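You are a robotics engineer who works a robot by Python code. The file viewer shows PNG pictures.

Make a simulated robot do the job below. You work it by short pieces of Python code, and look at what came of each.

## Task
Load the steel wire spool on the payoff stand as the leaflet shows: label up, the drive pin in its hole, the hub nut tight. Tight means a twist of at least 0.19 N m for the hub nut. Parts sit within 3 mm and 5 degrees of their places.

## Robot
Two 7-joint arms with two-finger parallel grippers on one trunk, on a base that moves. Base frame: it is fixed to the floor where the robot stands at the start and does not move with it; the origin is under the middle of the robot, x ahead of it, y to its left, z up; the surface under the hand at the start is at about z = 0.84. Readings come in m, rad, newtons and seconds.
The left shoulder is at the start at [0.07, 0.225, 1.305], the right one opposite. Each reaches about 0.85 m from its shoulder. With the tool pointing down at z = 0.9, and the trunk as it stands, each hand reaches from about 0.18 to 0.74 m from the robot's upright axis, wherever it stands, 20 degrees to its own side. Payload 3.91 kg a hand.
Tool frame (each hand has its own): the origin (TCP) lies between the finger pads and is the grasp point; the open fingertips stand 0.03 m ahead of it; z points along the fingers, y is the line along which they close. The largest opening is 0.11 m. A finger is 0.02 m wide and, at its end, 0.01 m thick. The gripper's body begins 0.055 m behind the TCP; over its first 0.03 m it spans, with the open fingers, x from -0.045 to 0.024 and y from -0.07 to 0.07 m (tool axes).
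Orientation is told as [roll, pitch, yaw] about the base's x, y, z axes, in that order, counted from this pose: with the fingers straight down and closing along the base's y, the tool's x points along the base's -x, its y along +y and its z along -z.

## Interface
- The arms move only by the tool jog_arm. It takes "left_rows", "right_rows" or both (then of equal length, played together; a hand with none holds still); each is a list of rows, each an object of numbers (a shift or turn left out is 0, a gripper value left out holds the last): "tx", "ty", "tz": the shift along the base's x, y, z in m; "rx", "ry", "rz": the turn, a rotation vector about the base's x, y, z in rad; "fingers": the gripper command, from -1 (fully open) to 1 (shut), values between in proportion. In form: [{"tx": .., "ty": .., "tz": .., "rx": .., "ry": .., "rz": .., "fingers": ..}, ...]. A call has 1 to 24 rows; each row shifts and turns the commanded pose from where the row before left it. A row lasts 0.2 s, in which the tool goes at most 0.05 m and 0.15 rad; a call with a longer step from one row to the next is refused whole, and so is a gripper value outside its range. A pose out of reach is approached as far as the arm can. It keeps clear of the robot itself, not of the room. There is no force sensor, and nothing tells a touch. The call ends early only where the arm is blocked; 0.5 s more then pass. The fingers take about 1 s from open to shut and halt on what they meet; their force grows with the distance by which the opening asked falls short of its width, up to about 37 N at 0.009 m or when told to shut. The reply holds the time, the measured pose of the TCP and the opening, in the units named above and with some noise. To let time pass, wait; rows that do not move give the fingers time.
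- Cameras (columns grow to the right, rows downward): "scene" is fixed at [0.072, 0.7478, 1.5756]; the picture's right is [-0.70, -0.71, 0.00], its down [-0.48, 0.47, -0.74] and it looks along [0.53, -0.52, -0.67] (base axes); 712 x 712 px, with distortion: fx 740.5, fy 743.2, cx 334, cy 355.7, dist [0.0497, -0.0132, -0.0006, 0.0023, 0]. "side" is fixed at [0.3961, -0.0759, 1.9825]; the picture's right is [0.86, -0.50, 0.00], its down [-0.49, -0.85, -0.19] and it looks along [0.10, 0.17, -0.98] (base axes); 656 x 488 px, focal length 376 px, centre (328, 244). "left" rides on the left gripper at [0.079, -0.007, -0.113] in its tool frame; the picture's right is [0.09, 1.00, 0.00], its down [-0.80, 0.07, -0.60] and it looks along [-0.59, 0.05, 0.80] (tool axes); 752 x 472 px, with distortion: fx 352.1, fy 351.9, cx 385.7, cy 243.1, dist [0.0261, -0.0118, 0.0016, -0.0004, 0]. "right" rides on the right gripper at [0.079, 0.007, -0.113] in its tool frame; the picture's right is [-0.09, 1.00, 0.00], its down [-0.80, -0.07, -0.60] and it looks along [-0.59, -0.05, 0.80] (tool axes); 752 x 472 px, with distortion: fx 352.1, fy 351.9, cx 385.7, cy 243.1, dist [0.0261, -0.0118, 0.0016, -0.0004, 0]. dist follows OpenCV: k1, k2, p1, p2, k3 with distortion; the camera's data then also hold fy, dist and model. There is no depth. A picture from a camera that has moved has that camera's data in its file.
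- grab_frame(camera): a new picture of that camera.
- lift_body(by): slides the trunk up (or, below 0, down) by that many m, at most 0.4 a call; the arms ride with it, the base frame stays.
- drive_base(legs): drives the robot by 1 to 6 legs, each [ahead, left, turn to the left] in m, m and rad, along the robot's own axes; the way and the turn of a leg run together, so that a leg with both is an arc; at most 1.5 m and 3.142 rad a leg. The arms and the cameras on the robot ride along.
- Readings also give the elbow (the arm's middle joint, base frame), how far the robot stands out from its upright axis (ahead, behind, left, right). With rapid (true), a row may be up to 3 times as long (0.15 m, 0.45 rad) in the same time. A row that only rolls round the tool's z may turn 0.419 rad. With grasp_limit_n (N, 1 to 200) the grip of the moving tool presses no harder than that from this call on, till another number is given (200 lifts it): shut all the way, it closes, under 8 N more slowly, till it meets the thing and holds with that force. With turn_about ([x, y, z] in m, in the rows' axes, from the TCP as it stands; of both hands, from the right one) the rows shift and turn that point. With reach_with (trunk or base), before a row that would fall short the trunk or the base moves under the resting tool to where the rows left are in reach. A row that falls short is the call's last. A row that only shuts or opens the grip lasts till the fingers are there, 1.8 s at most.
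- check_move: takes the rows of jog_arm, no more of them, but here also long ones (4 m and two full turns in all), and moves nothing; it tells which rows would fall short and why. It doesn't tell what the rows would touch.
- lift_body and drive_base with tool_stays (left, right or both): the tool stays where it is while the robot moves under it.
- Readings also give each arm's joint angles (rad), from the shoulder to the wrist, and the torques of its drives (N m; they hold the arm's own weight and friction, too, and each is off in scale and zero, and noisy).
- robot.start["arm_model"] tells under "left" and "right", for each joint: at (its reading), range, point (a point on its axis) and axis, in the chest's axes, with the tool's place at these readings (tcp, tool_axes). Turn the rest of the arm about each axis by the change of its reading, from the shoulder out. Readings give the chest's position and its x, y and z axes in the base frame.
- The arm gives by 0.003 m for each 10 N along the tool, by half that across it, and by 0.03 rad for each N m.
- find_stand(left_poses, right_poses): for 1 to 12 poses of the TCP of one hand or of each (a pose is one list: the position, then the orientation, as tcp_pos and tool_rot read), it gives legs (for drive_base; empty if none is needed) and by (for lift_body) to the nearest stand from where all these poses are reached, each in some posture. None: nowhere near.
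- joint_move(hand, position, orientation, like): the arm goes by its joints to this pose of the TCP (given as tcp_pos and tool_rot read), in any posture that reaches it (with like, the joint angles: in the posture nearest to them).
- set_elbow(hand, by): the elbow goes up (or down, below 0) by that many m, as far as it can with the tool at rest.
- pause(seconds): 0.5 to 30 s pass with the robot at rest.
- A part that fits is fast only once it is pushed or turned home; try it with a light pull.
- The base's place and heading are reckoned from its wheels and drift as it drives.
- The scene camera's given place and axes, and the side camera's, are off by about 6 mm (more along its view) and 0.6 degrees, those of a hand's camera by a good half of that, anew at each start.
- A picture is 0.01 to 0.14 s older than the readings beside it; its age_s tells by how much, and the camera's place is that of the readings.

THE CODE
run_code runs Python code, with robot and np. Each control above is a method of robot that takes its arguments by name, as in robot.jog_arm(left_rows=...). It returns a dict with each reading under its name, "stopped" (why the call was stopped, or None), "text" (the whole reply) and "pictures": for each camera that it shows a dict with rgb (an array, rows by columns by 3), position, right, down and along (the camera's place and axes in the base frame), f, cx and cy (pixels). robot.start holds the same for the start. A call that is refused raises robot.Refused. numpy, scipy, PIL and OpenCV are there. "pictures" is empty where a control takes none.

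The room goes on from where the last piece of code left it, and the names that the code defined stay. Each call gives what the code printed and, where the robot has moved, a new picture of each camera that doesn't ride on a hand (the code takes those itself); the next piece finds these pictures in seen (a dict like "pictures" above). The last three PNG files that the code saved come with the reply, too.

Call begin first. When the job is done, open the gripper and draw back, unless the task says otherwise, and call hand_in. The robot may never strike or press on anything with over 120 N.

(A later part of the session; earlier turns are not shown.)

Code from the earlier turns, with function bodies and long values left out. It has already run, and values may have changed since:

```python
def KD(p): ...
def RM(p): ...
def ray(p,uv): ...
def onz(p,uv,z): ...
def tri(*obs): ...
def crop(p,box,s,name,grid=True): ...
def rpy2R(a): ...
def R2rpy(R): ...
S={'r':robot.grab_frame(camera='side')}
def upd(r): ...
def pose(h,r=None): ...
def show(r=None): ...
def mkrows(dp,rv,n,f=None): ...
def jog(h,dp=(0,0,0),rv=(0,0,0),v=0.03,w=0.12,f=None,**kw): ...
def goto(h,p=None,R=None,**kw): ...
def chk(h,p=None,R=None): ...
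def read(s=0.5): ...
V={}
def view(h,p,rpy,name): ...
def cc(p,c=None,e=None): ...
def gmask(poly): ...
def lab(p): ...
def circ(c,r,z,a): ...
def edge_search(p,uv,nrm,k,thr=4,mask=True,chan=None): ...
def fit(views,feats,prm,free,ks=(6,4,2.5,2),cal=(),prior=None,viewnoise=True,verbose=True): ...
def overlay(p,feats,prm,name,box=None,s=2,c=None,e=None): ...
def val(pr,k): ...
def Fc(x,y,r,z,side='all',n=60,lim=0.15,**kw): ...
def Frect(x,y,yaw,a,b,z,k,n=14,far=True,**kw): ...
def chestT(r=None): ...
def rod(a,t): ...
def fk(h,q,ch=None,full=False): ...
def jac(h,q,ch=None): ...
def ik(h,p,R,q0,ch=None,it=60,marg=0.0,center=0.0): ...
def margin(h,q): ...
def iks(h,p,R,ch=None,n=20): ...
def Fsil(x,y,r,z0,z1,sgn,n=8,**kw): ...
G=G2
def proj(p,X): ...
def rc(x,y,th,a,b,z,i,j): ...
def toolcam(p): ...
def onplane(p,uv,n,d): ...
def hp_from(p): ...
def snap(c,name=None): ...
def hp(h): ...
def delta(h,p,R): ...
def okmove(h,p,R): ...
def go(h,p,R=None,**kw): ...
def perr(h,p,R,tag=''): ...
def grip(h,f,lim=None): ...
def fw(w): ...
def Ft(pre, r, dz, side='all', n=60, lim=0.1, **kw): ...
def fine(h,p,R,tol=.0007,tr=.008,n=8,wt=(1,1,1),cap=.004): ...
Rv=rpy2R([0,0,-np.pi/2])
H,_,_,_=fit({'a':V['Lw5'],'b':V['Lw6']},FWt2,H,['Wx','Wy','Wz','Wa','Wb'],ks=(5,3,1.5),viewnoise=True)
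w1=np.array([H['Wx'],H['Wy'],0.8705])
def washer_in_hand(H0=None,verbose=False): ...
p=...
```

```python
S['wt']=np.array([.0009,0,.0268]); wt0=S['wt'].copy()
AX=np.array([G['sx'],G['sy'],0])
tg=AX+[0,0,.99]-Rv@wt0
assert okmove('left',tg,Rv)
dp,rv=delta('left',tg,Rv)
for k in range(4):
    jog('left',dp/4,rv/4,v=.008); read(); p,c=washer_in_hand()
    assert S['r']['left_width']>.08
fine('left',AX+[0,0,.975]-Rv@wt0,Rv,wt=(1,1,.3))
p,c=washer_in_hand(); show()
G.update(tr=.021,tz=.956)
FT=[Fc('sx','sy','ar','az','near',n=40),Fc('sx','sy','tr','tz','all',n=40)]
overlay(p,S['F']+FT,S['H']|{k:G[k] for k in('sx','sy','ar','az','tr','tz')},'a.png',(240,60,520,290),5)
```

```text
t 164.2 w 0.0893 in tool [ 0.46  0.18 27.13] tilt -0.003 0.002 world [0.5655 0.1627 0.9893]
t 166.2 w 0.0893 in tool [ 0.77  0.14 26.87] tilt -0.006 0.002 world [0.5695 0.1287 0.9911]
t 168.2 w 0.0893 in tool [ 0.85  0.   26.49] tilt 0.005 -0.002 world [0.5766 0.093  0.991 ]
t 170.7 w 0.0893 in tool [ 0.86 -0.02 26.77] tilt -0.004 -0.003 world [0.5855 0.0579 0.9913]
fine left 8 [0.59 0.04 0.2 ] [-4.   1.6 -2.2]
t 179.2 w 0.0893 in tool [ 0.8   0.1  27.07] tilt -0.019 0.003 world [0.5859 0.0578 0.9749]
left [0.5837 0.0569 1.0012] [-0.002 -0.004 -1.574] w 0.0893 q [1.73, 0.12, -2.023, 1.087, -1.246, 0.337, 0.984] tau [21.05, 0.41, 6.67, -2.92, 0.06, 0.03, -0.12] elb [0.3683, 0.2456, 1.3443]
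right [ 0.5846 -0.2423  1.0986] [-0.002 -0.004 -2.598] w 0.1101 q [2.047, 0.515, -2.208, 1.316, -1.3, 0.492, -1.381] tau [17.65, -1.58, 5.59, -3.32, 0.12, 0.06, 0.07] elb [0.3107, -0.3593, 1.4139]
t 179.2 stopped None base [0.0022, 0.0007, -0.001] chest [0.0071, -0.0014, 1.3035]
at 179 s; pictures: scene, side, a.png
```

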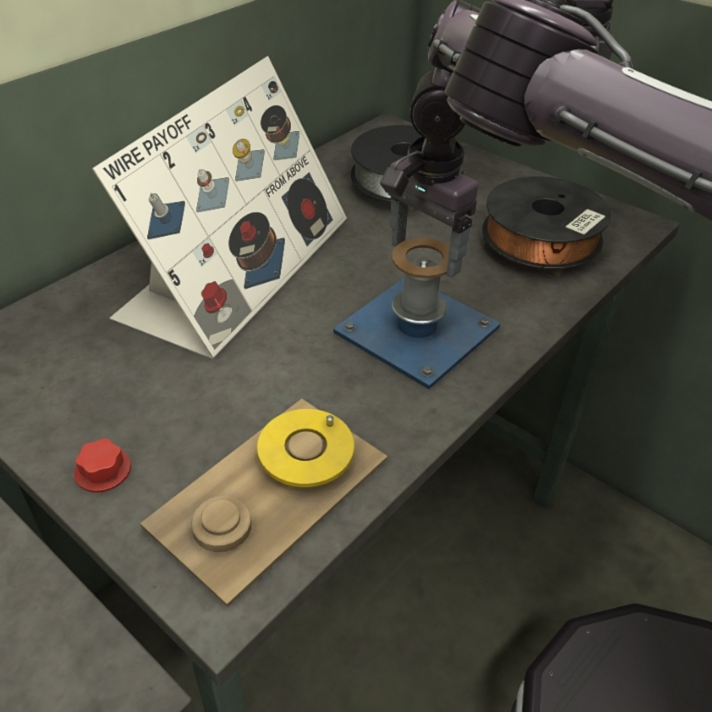

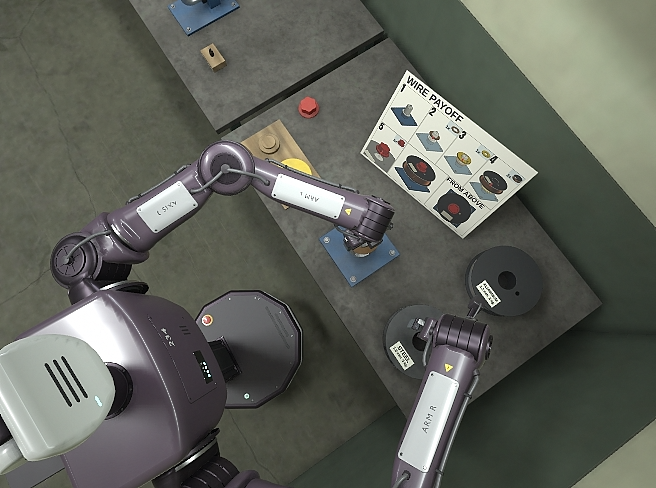

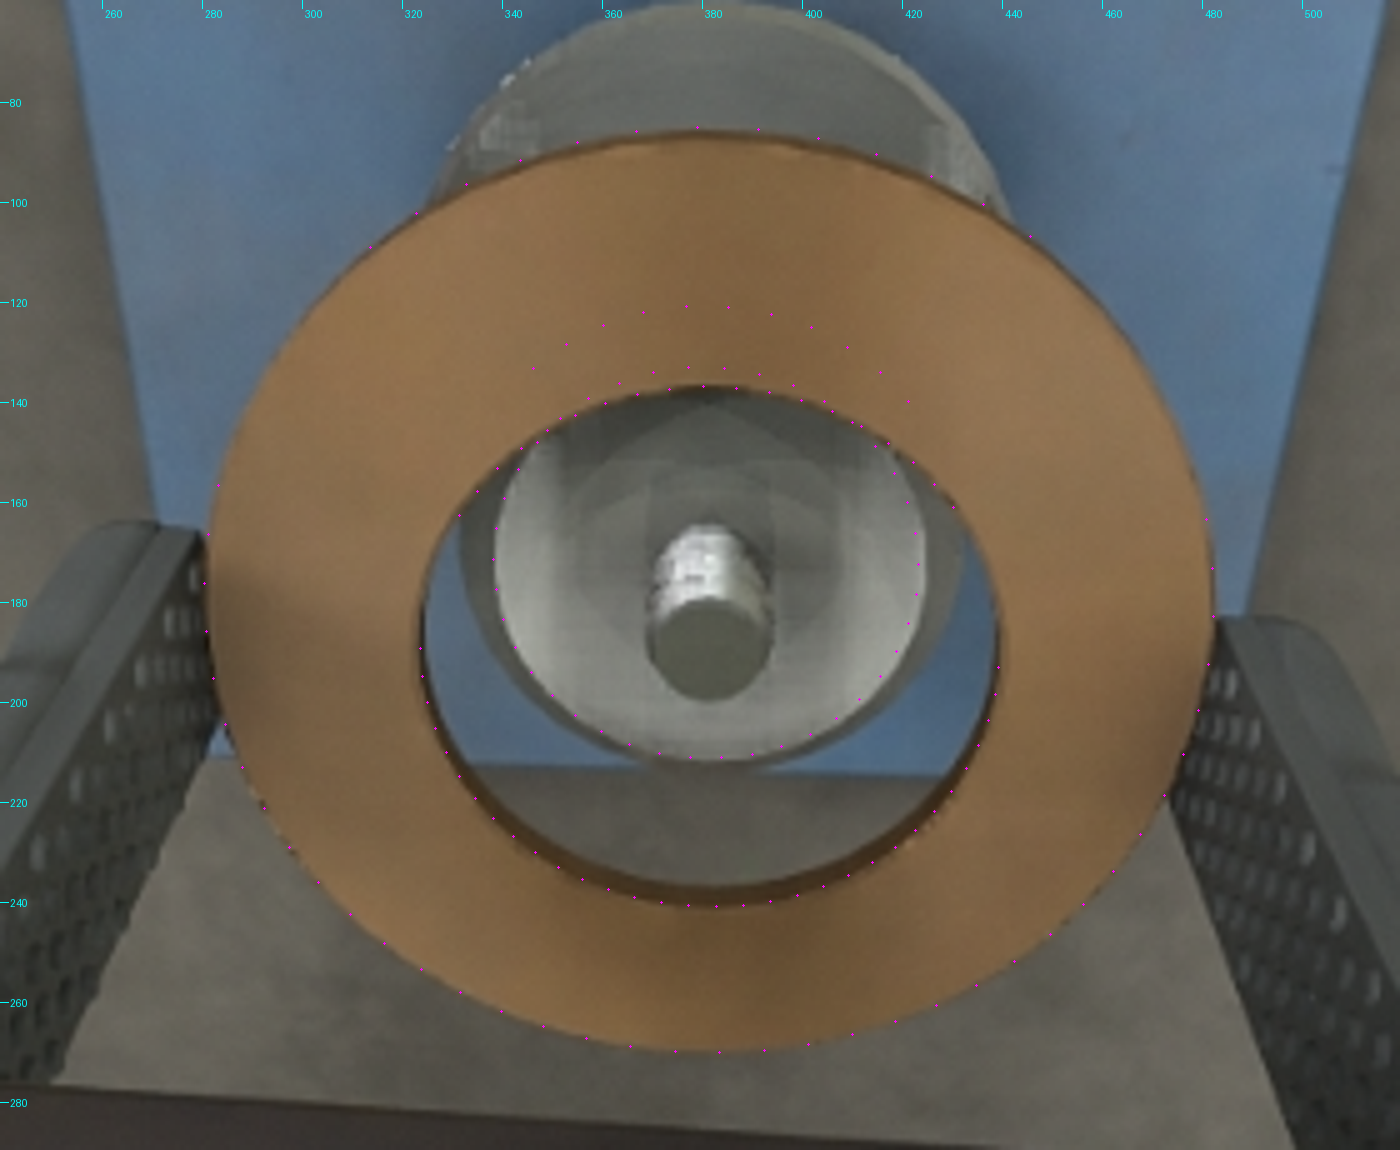

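```python
def tilt_ok(): return abs(S['H']['Wa'])<.08 and abs(S['H']['Wb'])<.08
for z in (.963,.953,.943,.93,.917,.905,.897):
    pp,RR=hp('left'); cw=pp+RR@wt0
    e=np.r_[(AX-cw)[:2]*.4,z-cw[2]]
    jog('left',e,v=.004); read(); p,c=washer_in_hand(); print('   tau',S['r']['left_joint torques'])
    if not tilt_ok() or abs(c[2]-z)>.004: print('check'); break
crop(p,(240,60,520,290),4,'a.png')
```

```text
t 180.9 w 0.0893 in tool [ 0.69  0.21 27.5 ] tilt -0.02 0.0 world [0.5853 0.0592 0.9619]
   tau [20.97, 0.83, 6.71, -2.59, -0.01, 0.02, -0.12]
t 182.2 w 0.0893 in tool [ 0.06  0.47 26.79] tilt 0.017 0.009 world [0.5844 0.0578 0.9523]
   tau [20.86, 0.37, 6.7, -1.97, -0.26, 0.17, -0.11]
t 183.8 w 0.0893 in tool [ 0.11  0.07 26.72] tilt 0.019 -0.003 world [0.5846 0.0578 0.9441]
   tau [20.73, -0.15, 6.54, -2.92, 0.05, 0.06, -0.13]
t 185.4 w 0.0893 in tool [ 0.85 -0.08 27.5 ] tilt -0.023 -0.01 world [0.5861 0.0584 0.9298]
   tau [21.01, 0.45, 6.49, -2.54, 0.05, -0.02, -0.1]
t 187.1 w 0.0893 in tool [ 0.89  0.05 27.15] tilt -0.04 -0.009 world [0.5855 0.0575 0.9156]
   tau [21.36, -0.57, 6.92, -2.07, 0.18, 0.2, -0.1]
t 188.5 w 0.0893 in tool [ 0.84  0.12 27.17] tilt -0.036 0.0 world [0.5848 0.0572 0.9042]
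   tau [21.82, -0.42, 6.68, -2.23, 0.46, 0.01, -0.12]
t 189.8 w 0.0893 in tool [ 1.04  0.02 26.95] tilt -0.031 -0.005 world [0.5846 0.0592 0.8962]
   tau [21.17, -0.36, 6.07, -2.31, 0.03, 0.04, -0.08]
at 190 s; pictures: scene, side, a.png
```

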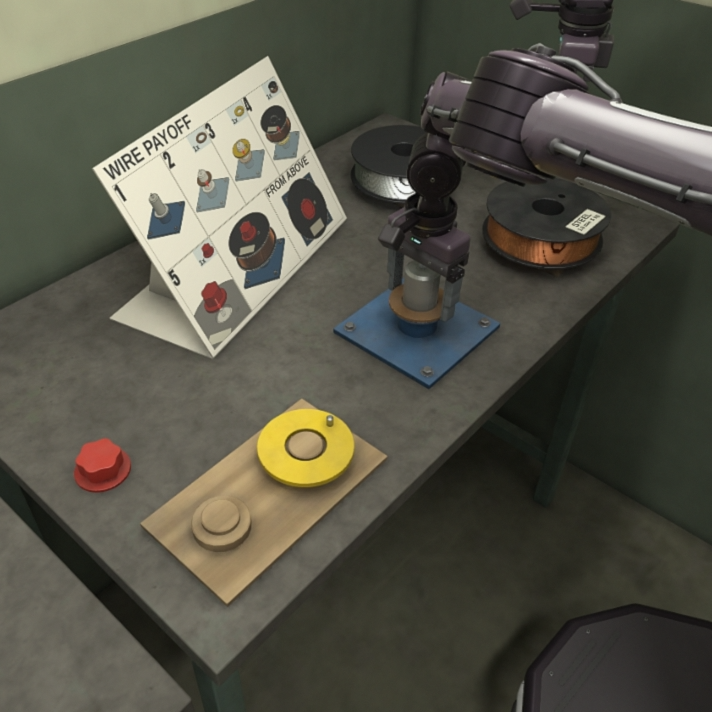

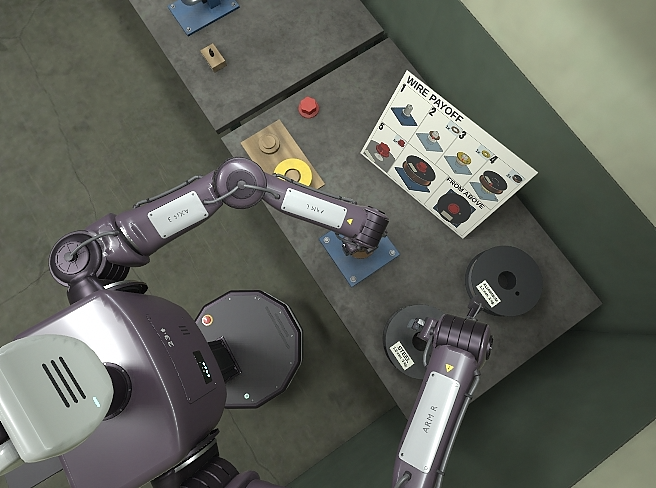

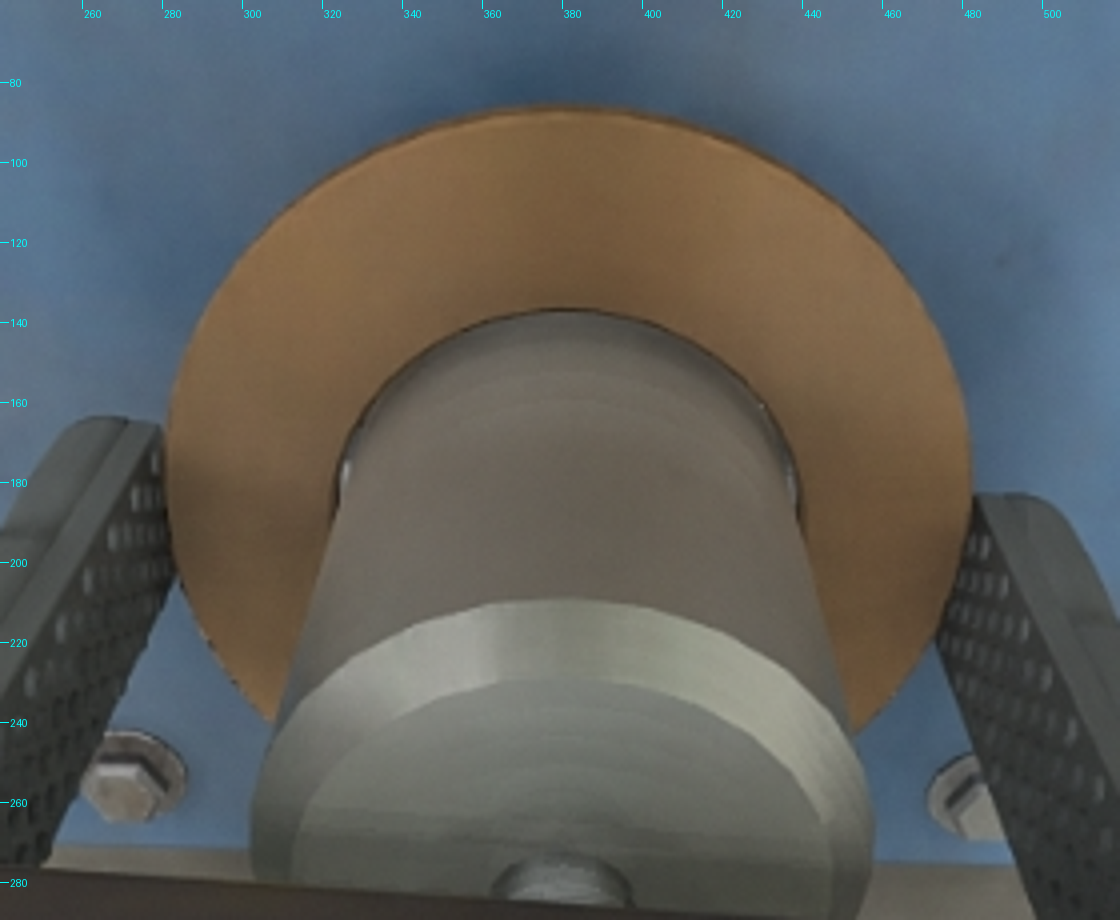

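```python
jog('left',(0,-.0005,-.002)); read(); washer_in_hand()
grip('left',-1,200)
jog('left',(0,0,.10),v=.015); read()
p=snap('left'); V['Lw7']=p
H=dict(Wx=G['sx'],Wy=G['sy'],Wz=.8934,Wa=0,Wb=0)
H,_,_,_=fit({'a':p},[Ft('W',.045,0,'near'),Ft('W',.045,0,'far')],H,['Wx','Wy','Wz'],ks=(3,2),viewnoise=False)
crop(p,(240,20,520,250),4,'a.png')
Rp=rpy2R([0,0,-np.pi/2+G['sth']])
PIN=np.array([.5212,.3052,0])
go('left',PIN+[0,0,1.02],Rp,v=.03); grip('left',fw(.03))
go('left',PIN+[0,0,.93],Rp,v=.02); read(); fine('left',PIN+[0,0,.93],Rp,wt=(1,1,.3)); show()
p=snap('left'); V['Ly1']=p
G.update(qx=.5212,qy=.3052,qr=.0045,qz=.883,yi=.026)
FY=[Fc('yx','yy','yr','yz','all'),Fc('yx','yy','yi','yz','all',n=40),Fc('qx','qy','qr','yz','near',n=20),Fc('qx','qy',.003,'qz','all',n=12)]
overlay(p,FY,G,'b.png',(200,0,560,290),4)
```

```text
t 190.6 w 0.0893 in tool [ 1.01 -0.01 27.04] tilt -0.036 -0.011 world [0.5867 0.0591 0.8956]
left width 0.1097 None
Wx=0.5851(0.1) Wy=0.0588(0.2) Wz=0.8924(0.6)
med abs px 0.1815824713312951 n 37
left width 0.0303 None
fine left 4 [-0.25  0.16 -0.7 ] [ 1.3 -0.3 -0.9]
left [0.5198 0.3048 0.9309] [ 0.002  0.002 -1.512] w 0.0303 q [1.73, 0.796, -2.185, 1.497, -1.075, 0.14, 0.761] tau [17.23, -1.39, 7.44, -1.27, 0.04, 0.06, -0.09] elb [0.2889, 0.4279, 1.3274]
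right [ 0.5834 -0.2409  1.0998] [-0.002 -0.004 -2.598] w 0.1101 q [2.042, 0.515, -2.204, 1.311, -1.304, 0.49, -1.384] tau [17.33, -1.7, 5.35, -3.19, 0.12, 0.02, 0.05] elb [0.3163, -0.359, 1.4155]
t 205.0 stopped None base [0.0022, 0.0007, -0.001] chest [0.0063, 0.0006, 1.3039]
at 205 s; pictures: scene, side, a.png, b.png
```

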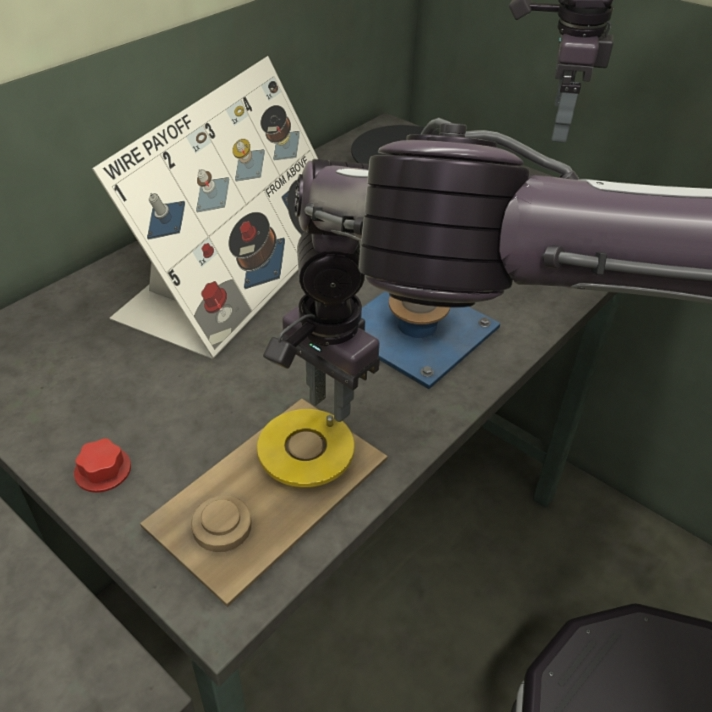

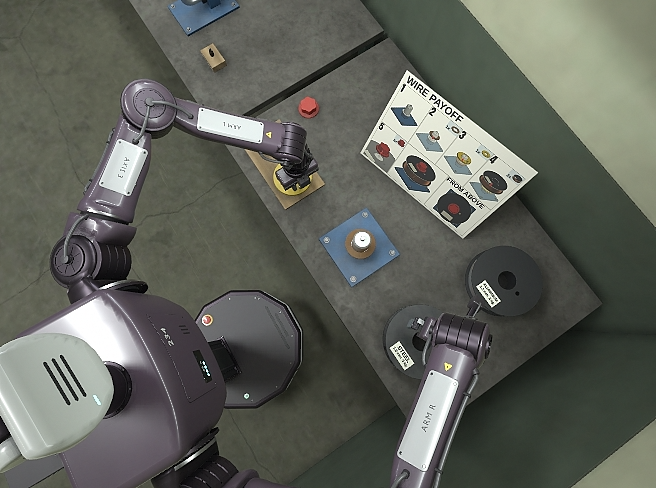

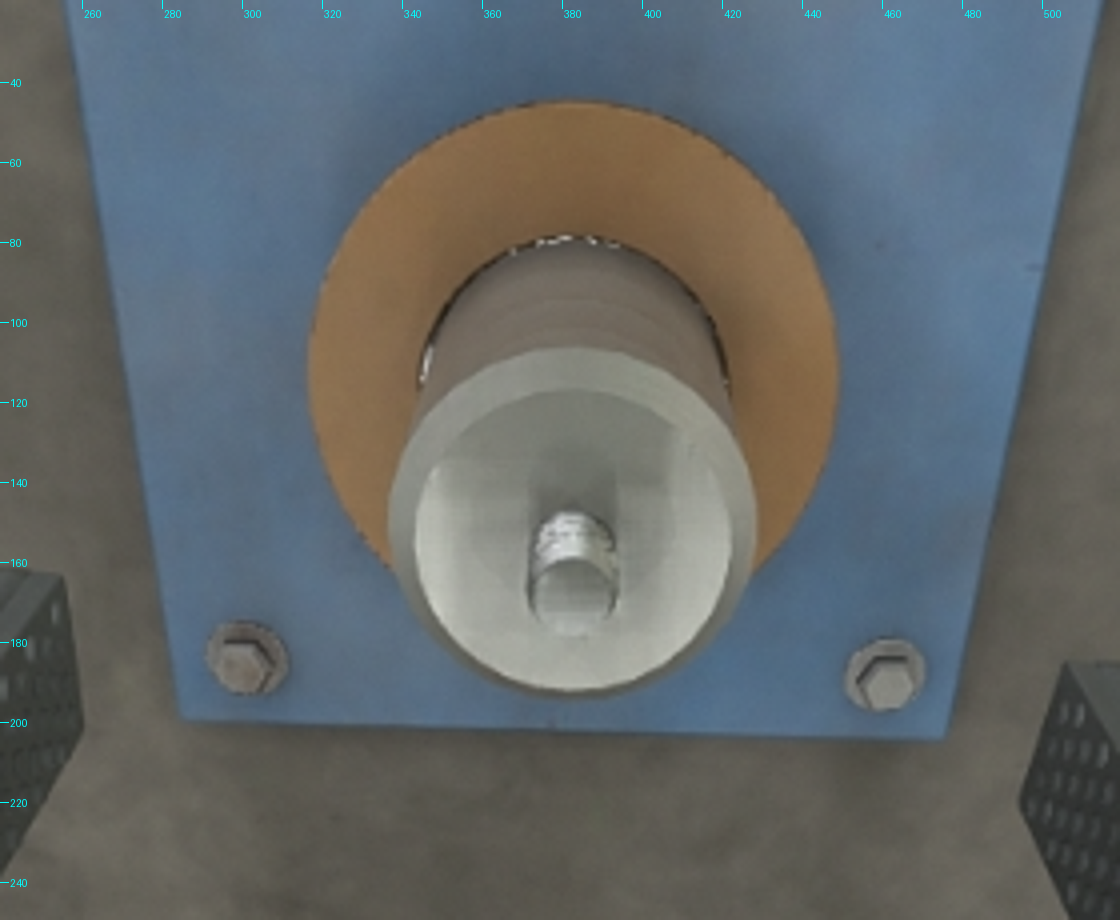

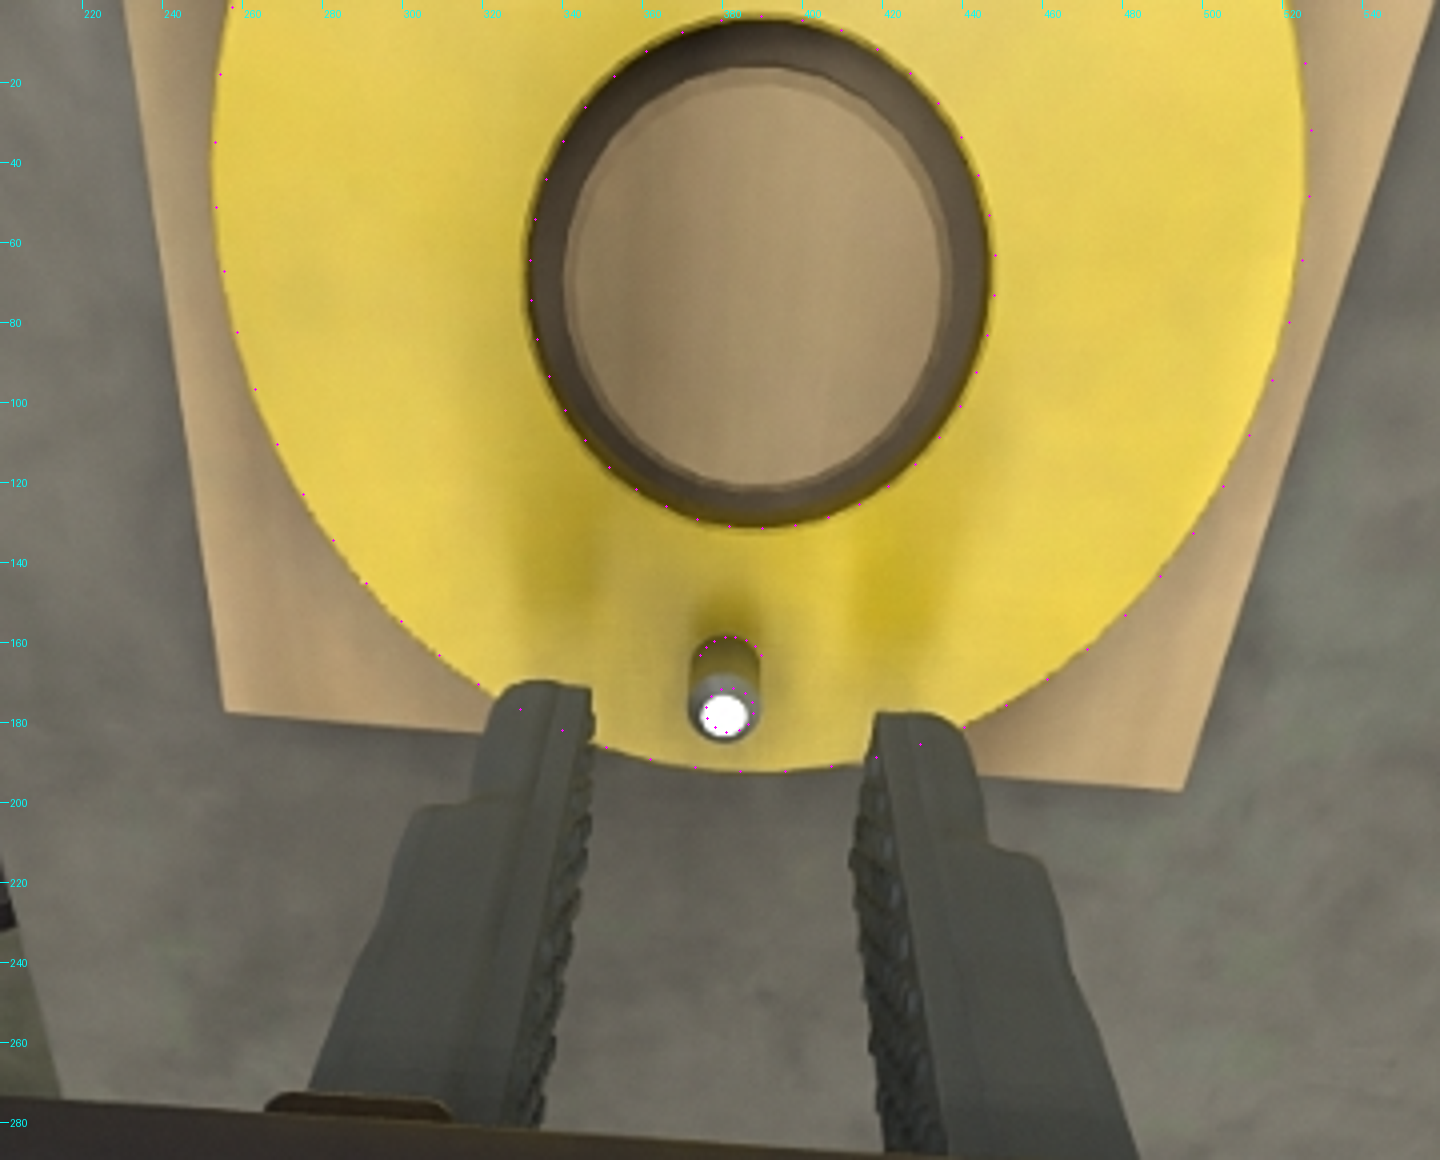

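```python
p['mask']=gmask([(0,472),(0,270),(270,272),(305,200),(320,168),(348,168),(345,280),(410,280),(416,176),(442,176),(460,214),(486,290),(752,300),(752,472)])
Gy,_,_,_=fit({'a':p},FY[:2],G,['yx','yy','yz','yi'],ks=(3,2),viewnoise=False)
Gy,_,_,_=fit({'a':p},FY[2:],Gy,['qx','qy','qr','qz'],ks=(3,2),viewnoise=False)
tp=np.array([Gy['qx'],Gy['qy'],.902])
go('left',tp+[0,0,.004],Rp,v=.008); read(); fine('left',tp,Rp,tol=.0006); show()
def plate_in_hand(verbose=False,pr=True):
    p=snap('left'); p['mask']=gmask([(0,472),(0,270),(280,272),(335,200),(345,168),(420,172),(435,210),(470,290),(752,300),(752,472)])
    c=p['tcp']+p['R']@S['yt']
    H=dict(Yx=c[0],Yy=c[1],Yz=c[2],Ya=S.get('Ya',0),Yb=S.get('Yb',0))
    F=[Ft('Y',.06,0,'all',n=90),Ft('Y',.026,0,'all')]
    H,_,_,_=fit({'a':p},F,H,list(H),ks=(6,3,1.5),viewnoise=False,verbose=verbose)
    c=np.array([H['Yx'],H['Yy'],H['Yz']]); S['yt']=p['R'].T@(c-p['tcp']); S['Ya'],S['Yb']=H['Ya'],H['Yb']
    if pr: print('t',S['r']['t'],'w',S['r']['left_width'],'in tool',np.round(S['yt']*1000,2),'tilt',round(H['Ya'],3),round(H['Yb'],3),'world',c)
    S['H']=H;S['F']=F; return p,c
S['yt']=np.array([.045,0,.031])
plate_in_hand()
grip('left',1,200); plate_in_hand()
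jog('left',(0,0,.004),v=.002); read()
for k in range(3):
    p,c=plate_in_hand(); read(2)
overlay(p,S['F'],S['H'],'a.png',(200,0,560,290),4)
```

```text
yx=0.5179(0.1) yy=0.3497(0.1) yz=0.8704(0.2) yi=0.0262(0.1)
med abs px 0.13482184687618737 n 70
qx=0.5205(0.2) qy=0.3046(1.1) qr=0.0050(0.9) qz=0.8835(2.3)
med abs px 0.34622579909138756 n 19
fine left 8 [0.58 0.81 0.42] [-0.1 -1.7 -1. ]
left [0.5194 0.3048 0.9018] [ 0.001  0.001 -1.513] w 0.0303 q [1.66, 0.773, -2.187, 1.447, -1.023, 0.126, 0.749] tau [15.56, -0.07, 5.78, -1.68, -0.12, -0.3, -0.1] elb [0.2964, 0.422, 1.3132]
right [ 0.5822 -0.2421  1.0983] [-0.002 -0.004 -2.598] w 0.1101 q [2.042, 0.515, -2.204, 1.309, -1.302, 0.49, -1.386] tau [17.49, -2.24, 5.42, -3.19, 0.06, 0.06, 0.08] elb [0.314, -0.3586, 1.4135]
t 213.8 stopped None base [0.0022, 0.0007, -0.001] chest [0.0057, -0.0007, 1.3038]
t 213.8 w 0.0303 in tool [44.99  1.62 31.53] tilt -0.009 0.003 world [0.5202 0.3504 0.8709]
left width 0.008 None
t 215.1 w 0.008 in tool [45.15  1.18 31.41] tilt -0.003 0.001 world [0.5193 0.3506 0.871 ]
t 216.5 w 0.008 in tool [45.14  1.17 31.45] tilt -0.004 0.003 world [0.52   0.3509 0.8725]
t 218.5 w 0.008 in tool [45.14  1.17 31.45] tilt -0.004 0.003 world [0.52   0.3509 0.8725]
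t 220.5 w 0.008 in tool [45.14  1.17 31.47] tilt -0.005 0.003 world [0.5199 0.3509 0.8725]
at 223 s; pictures: scene, side, a.png
```

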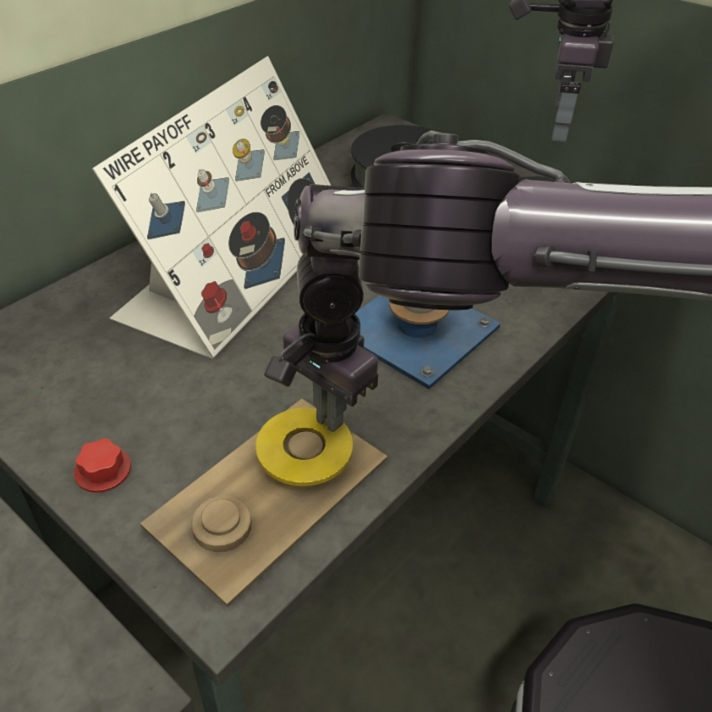

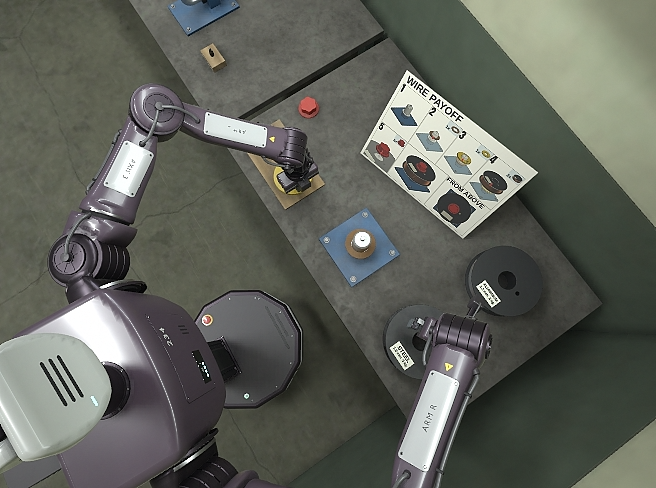

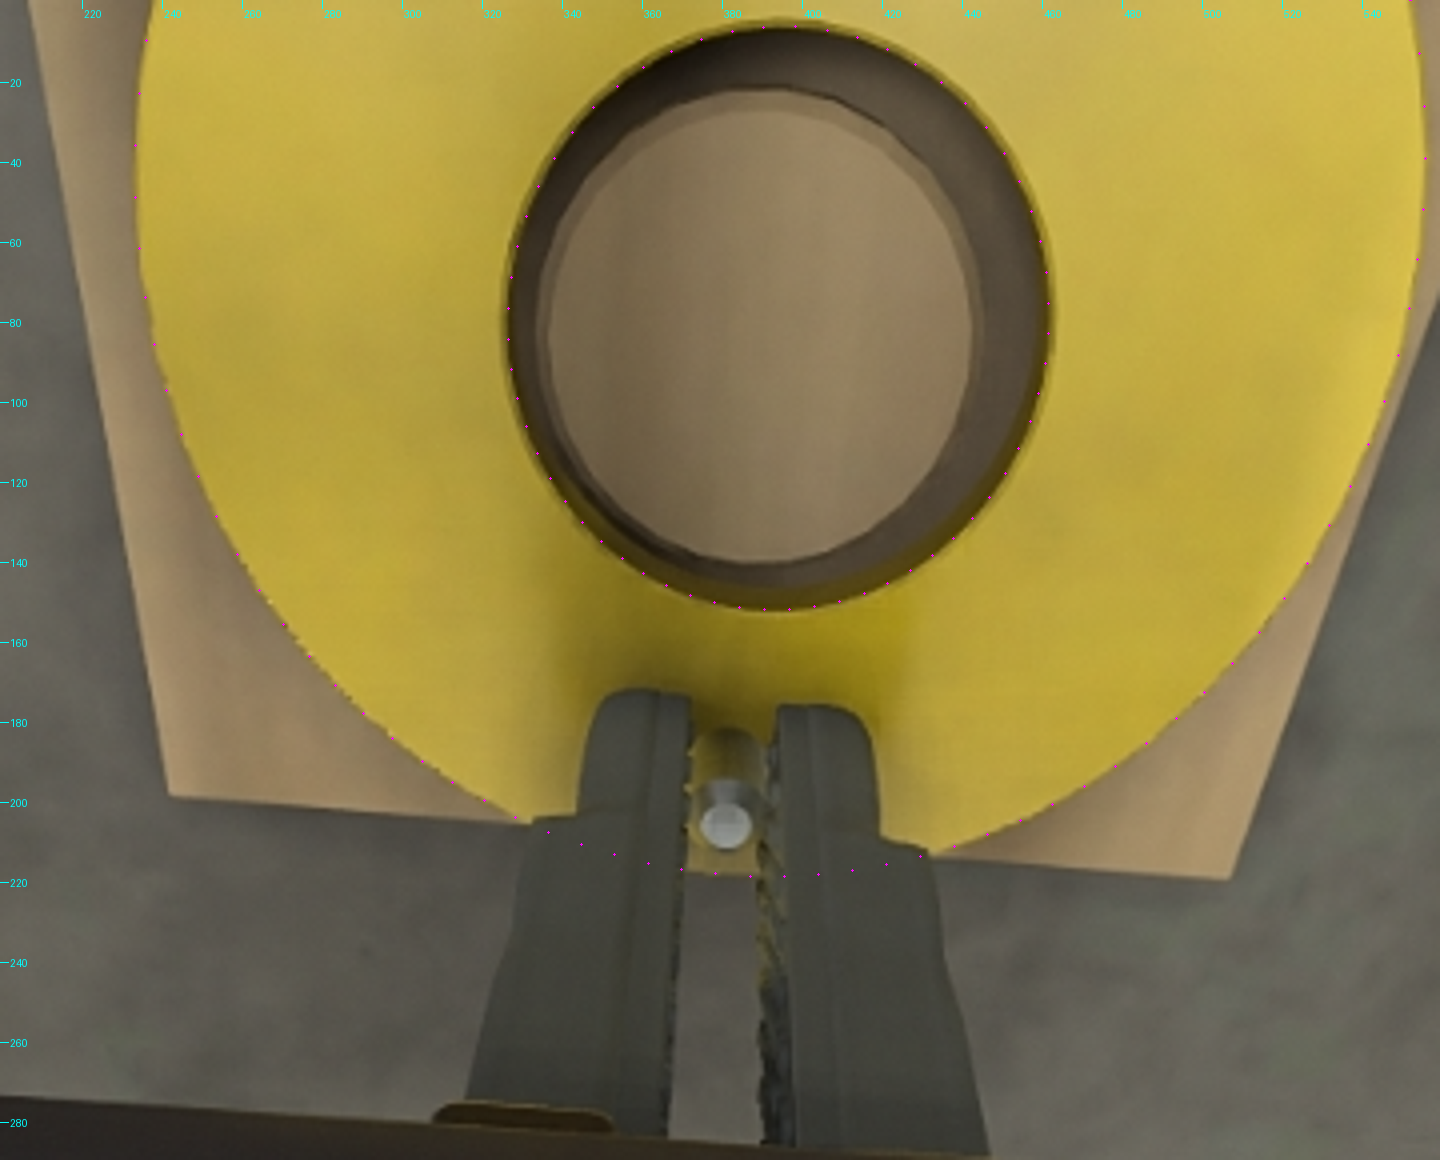

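```python
yt0=S['yt'].copy()
def plate_to(cw,R,nst,v=.007):
    tg=np.array(cw)-R@yt0; assert okmove('left',tg,R); dp,rv=delta('left',tg,R)
    for k in range(nst):
        r=jog('left',dp/nst,rv/nst,v=v); read(); p,c=plate_in_hand()
        assert not r['stopped'] and S['r']['left_width']>.005 and np.linalg.norm(S['yt']-yt0)<.002,'moved in hand'
    return p,c
# yaw so that the pin points to the stand's right side
d=Rp@yt0; a_now=np.arctan2(-d[1],-d[0]); print('pin dir',a_now,'want',G['sth']-np.pi/2)
Rp2=rod(np.array([0,0,1.]),G['sth']-np.pi/2-a_now)@Rp
plate_to([.52,.351,.90],Rp,2,v=.004)
plate_to([.565,.21,.905],Rp2,3)
plate_to([.565,.21,.992],Rp2,2)
p,c=plate_to([G['sx'],G['sy'],.992],Rp2,3)
show()
overlay(p,S['F']+FT,S['H']|{k:G[k] for k in('sx','sy','ar','az','tr','tz')},'a.png',(200,0,560,290),4)
```

```text
pin dir -1.539306713191808 want -1.5133248019730872
t 224.1 w 0.008 in tool [45.09  1.17 31.32] tilt -0.002 0.001 world [0.5188 0.3507 0.8861]
t 225.7 w 0.008 in tool [45.07  1.22 31.33] tilt 0.002 0.003 world [0.519  0.351  0.9002]
t 228.3 w 0.008 in tool [45.12  1.19 31.37] tilt -0.004 -0.002 world [0.5365 0.3047 0.9007]
t 230.9 w 0.008 in tool [45.08  1.15 31.39] tilt -0.002 -0.002 world [0.5523 0.2573 0.9033]
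t 234.0 w 0.008 in tool [45.11  1.18 31.39] tilt -0.005 -0.003 world [0.5683 0.2093 0.9039]
t 236.4 w 0.008 in tool [45.15  1.2  31.39] tilt -0.005 -0.002 world [0.5662 0.2091 0.9482]
t 238.6 w 0.008 in tool [45.22  1.18 31.36] tilt -0.0 -0.001 world [0.5638 0.2107 0.9926]
t 241.1 w 0.008 in tool [45.15  1.23 31.4 ] tilt 0.002 0.003 world [0.5693 0.1597 0.9938]
t 244.1 w 0.008 in tool [45.18  1.22 31.38] tilt 0.001 0.002 world [0.5784 0.1081 0.9946]
t 246.6 w 0.008 in tool [45.16  1.24 31.37] tilt -0.0 0.003 world [0.5857 0.0572 0.995 ]
left [0.5877 0.0108 1.0248] [-0.003  0.005 -1.491] w 0.008 q [1.766, -0.033, -2.053, 0.965, -1.272, 0.429, 1.096] tau [21.08, 0.71, 5.82, -3.38, -0.05, -0.04, -0.11] elb [0.3648, 0.197, 1.3542]
right [ 0.584  -0.2428  1.0995] [-0.002 -0.004 -2.598] w 0.1101 q [2.039, 0.518, -2.197, 1.314, -1.306, 0.483, -1.384] tau [17.42, -1.43, 5.2, -2.99, 0.11, 0.05, 0.06] elb [0.3177, -0.36, 1.417]
t 246.6 stopped None base [0.0022, 0.0007, -0.001] chest [0.0071, -0.0018, 1.3047]
at 247 s; pictures: scene, side, a.png
```

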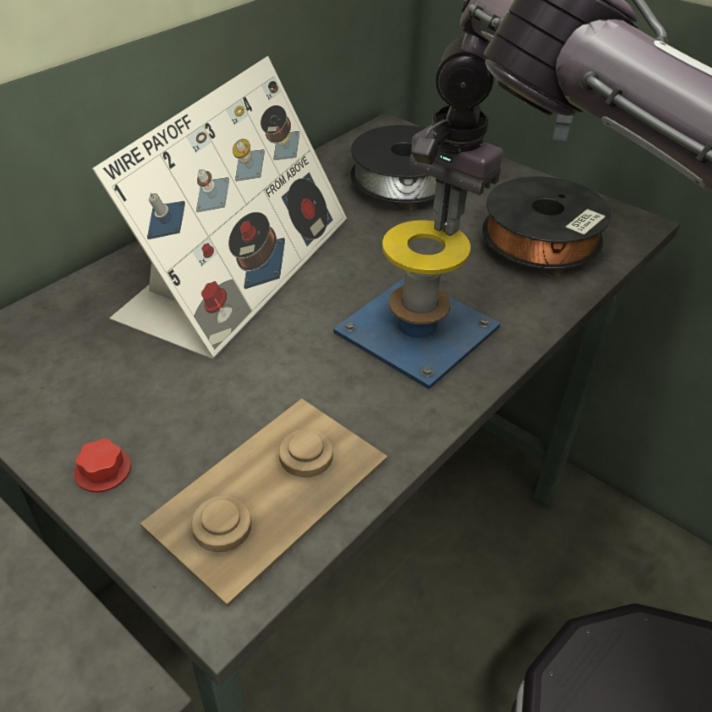

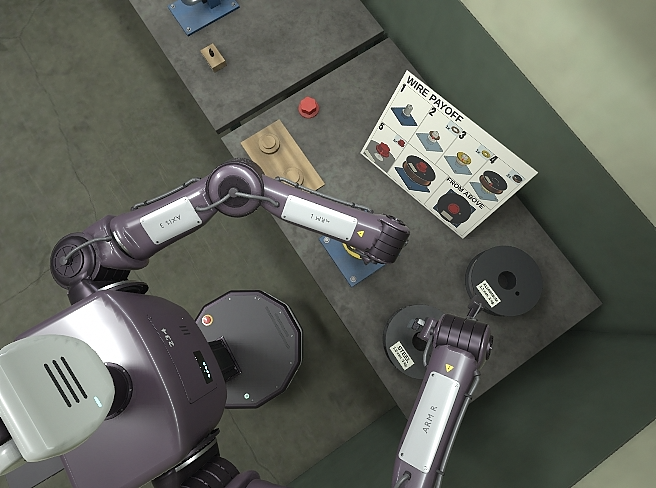

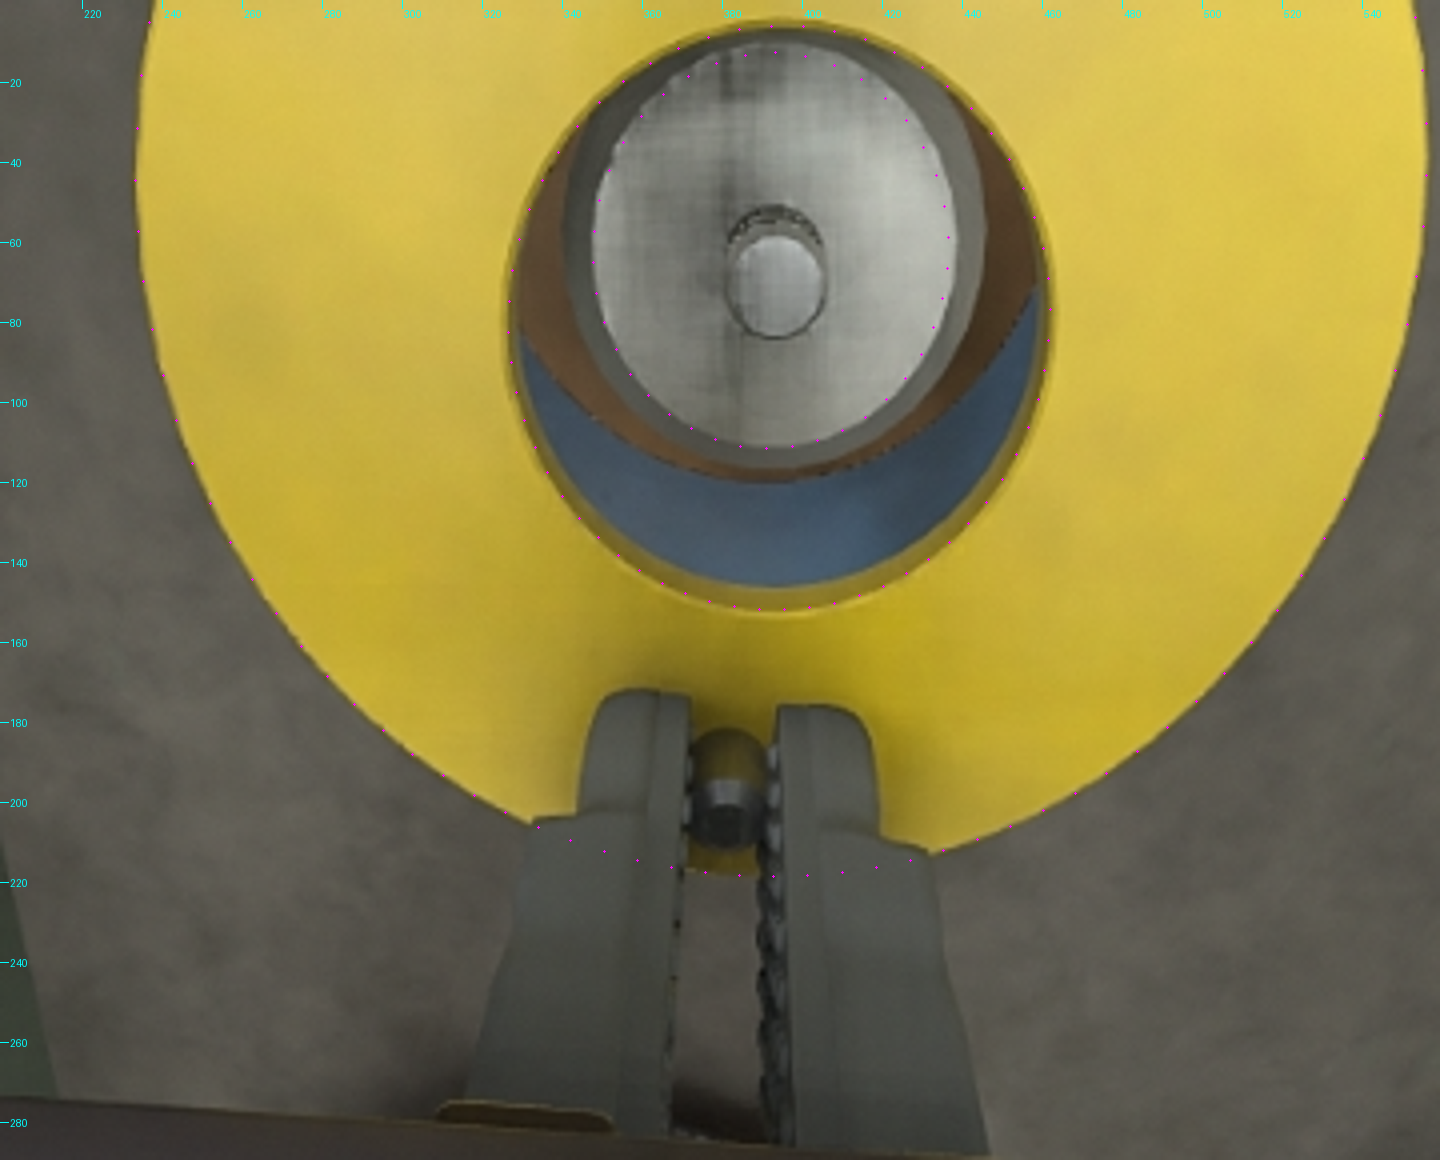

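```python
AX=np.array([G['sx']+.0002,G['sy']+.0003,0])
fine('left',AX+[0,0,.968]-Rp2@yt0,Rp2,wt=(1,1,.2),tol=.0006)
tau0=np.array(S['r']['left_joint torques'])
for z in (.960,.952,.942,.93,.918,.908,.903):
    pp,RR=hp('left'); cw=pp+RR@S['yt']
    e=np.r_[(AX-cw)[:2]*.4,z-cw[2]]
    jog('left',e,v=.004); read(); p,c=plate_in_hand(); print('   tau',np.array(S['r']['left_joint torques'])-tau0)
    if abs(S['Ya'])>.06 or abs(S['Yb'])>.06 or abs(c[2]-z)>.004: print('check'); break
crop(p,(200,0,560,290),4,'a.png')
```

```text
fine left 4 [-0.   -0.28 -0.27] [ 1.5 -1.7  2. ]
t 252.5 w 0.008 in tool [45.07  1.27 31.44] tilt -0.001 0.001 world [0.5862 0.0584 0.9597]
   tau [ 0.71  0.27  0.05  0.2   0.05 -0.06  0.03]
t 253.8 w 0.008 in tool [44.8   0.39 31.38] tilt 0.009 -0.033 world [0.5842 0.0584 0.9522]
   tau [ 0.22  0.24  0.08 -0.18 -0.04  0.02  0.02]
t 255.1 w 0.008 in tool [45.73  1.17 31.64] tilt -0.022 -0.004 world [0.5862 0.0576 0.9424]
   tau [ 0.66 -0.08  0.22  0.    0.38 -0.1  -0.02]
t 256.9 w 0.008 in tool [45.34  1.91 31.47] tilt -0.013 0.025 world [0.5864 0.0596 0.9283]
   tau [ 0.3   1.01 -0.85 -0.27 -0.26 -0.2  -0.02]
t 258.4 w 0.008 in tool [45.73  0.98 31.62] tilt -0.021 -0.007 world [0.5857 0.0589 0.9164]
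   tau [ 0.83  0.74 -0.45 -0.46  0.18 -0.36 -0.04]
t 259.7 w 0.008 in tool [45.76  1.37 31.61] tilt -0.024 0.007 world [0.5866 0.0587 0.9093]
   tau [ 1.3   0.21 -0.27 -0.55  0.41 -0.39 -0.05]
t 260.9 w 0.008 in tool [45.67  0.88 31.62] tilt -0.019 -0.011 world [0.5834 0.0591 0.9039]
   tau [ 0.5  -0.86 -0.64 -0.18  0.02  0.07  0.  ]
at 261 s; pictures: scene, side, a.png
```

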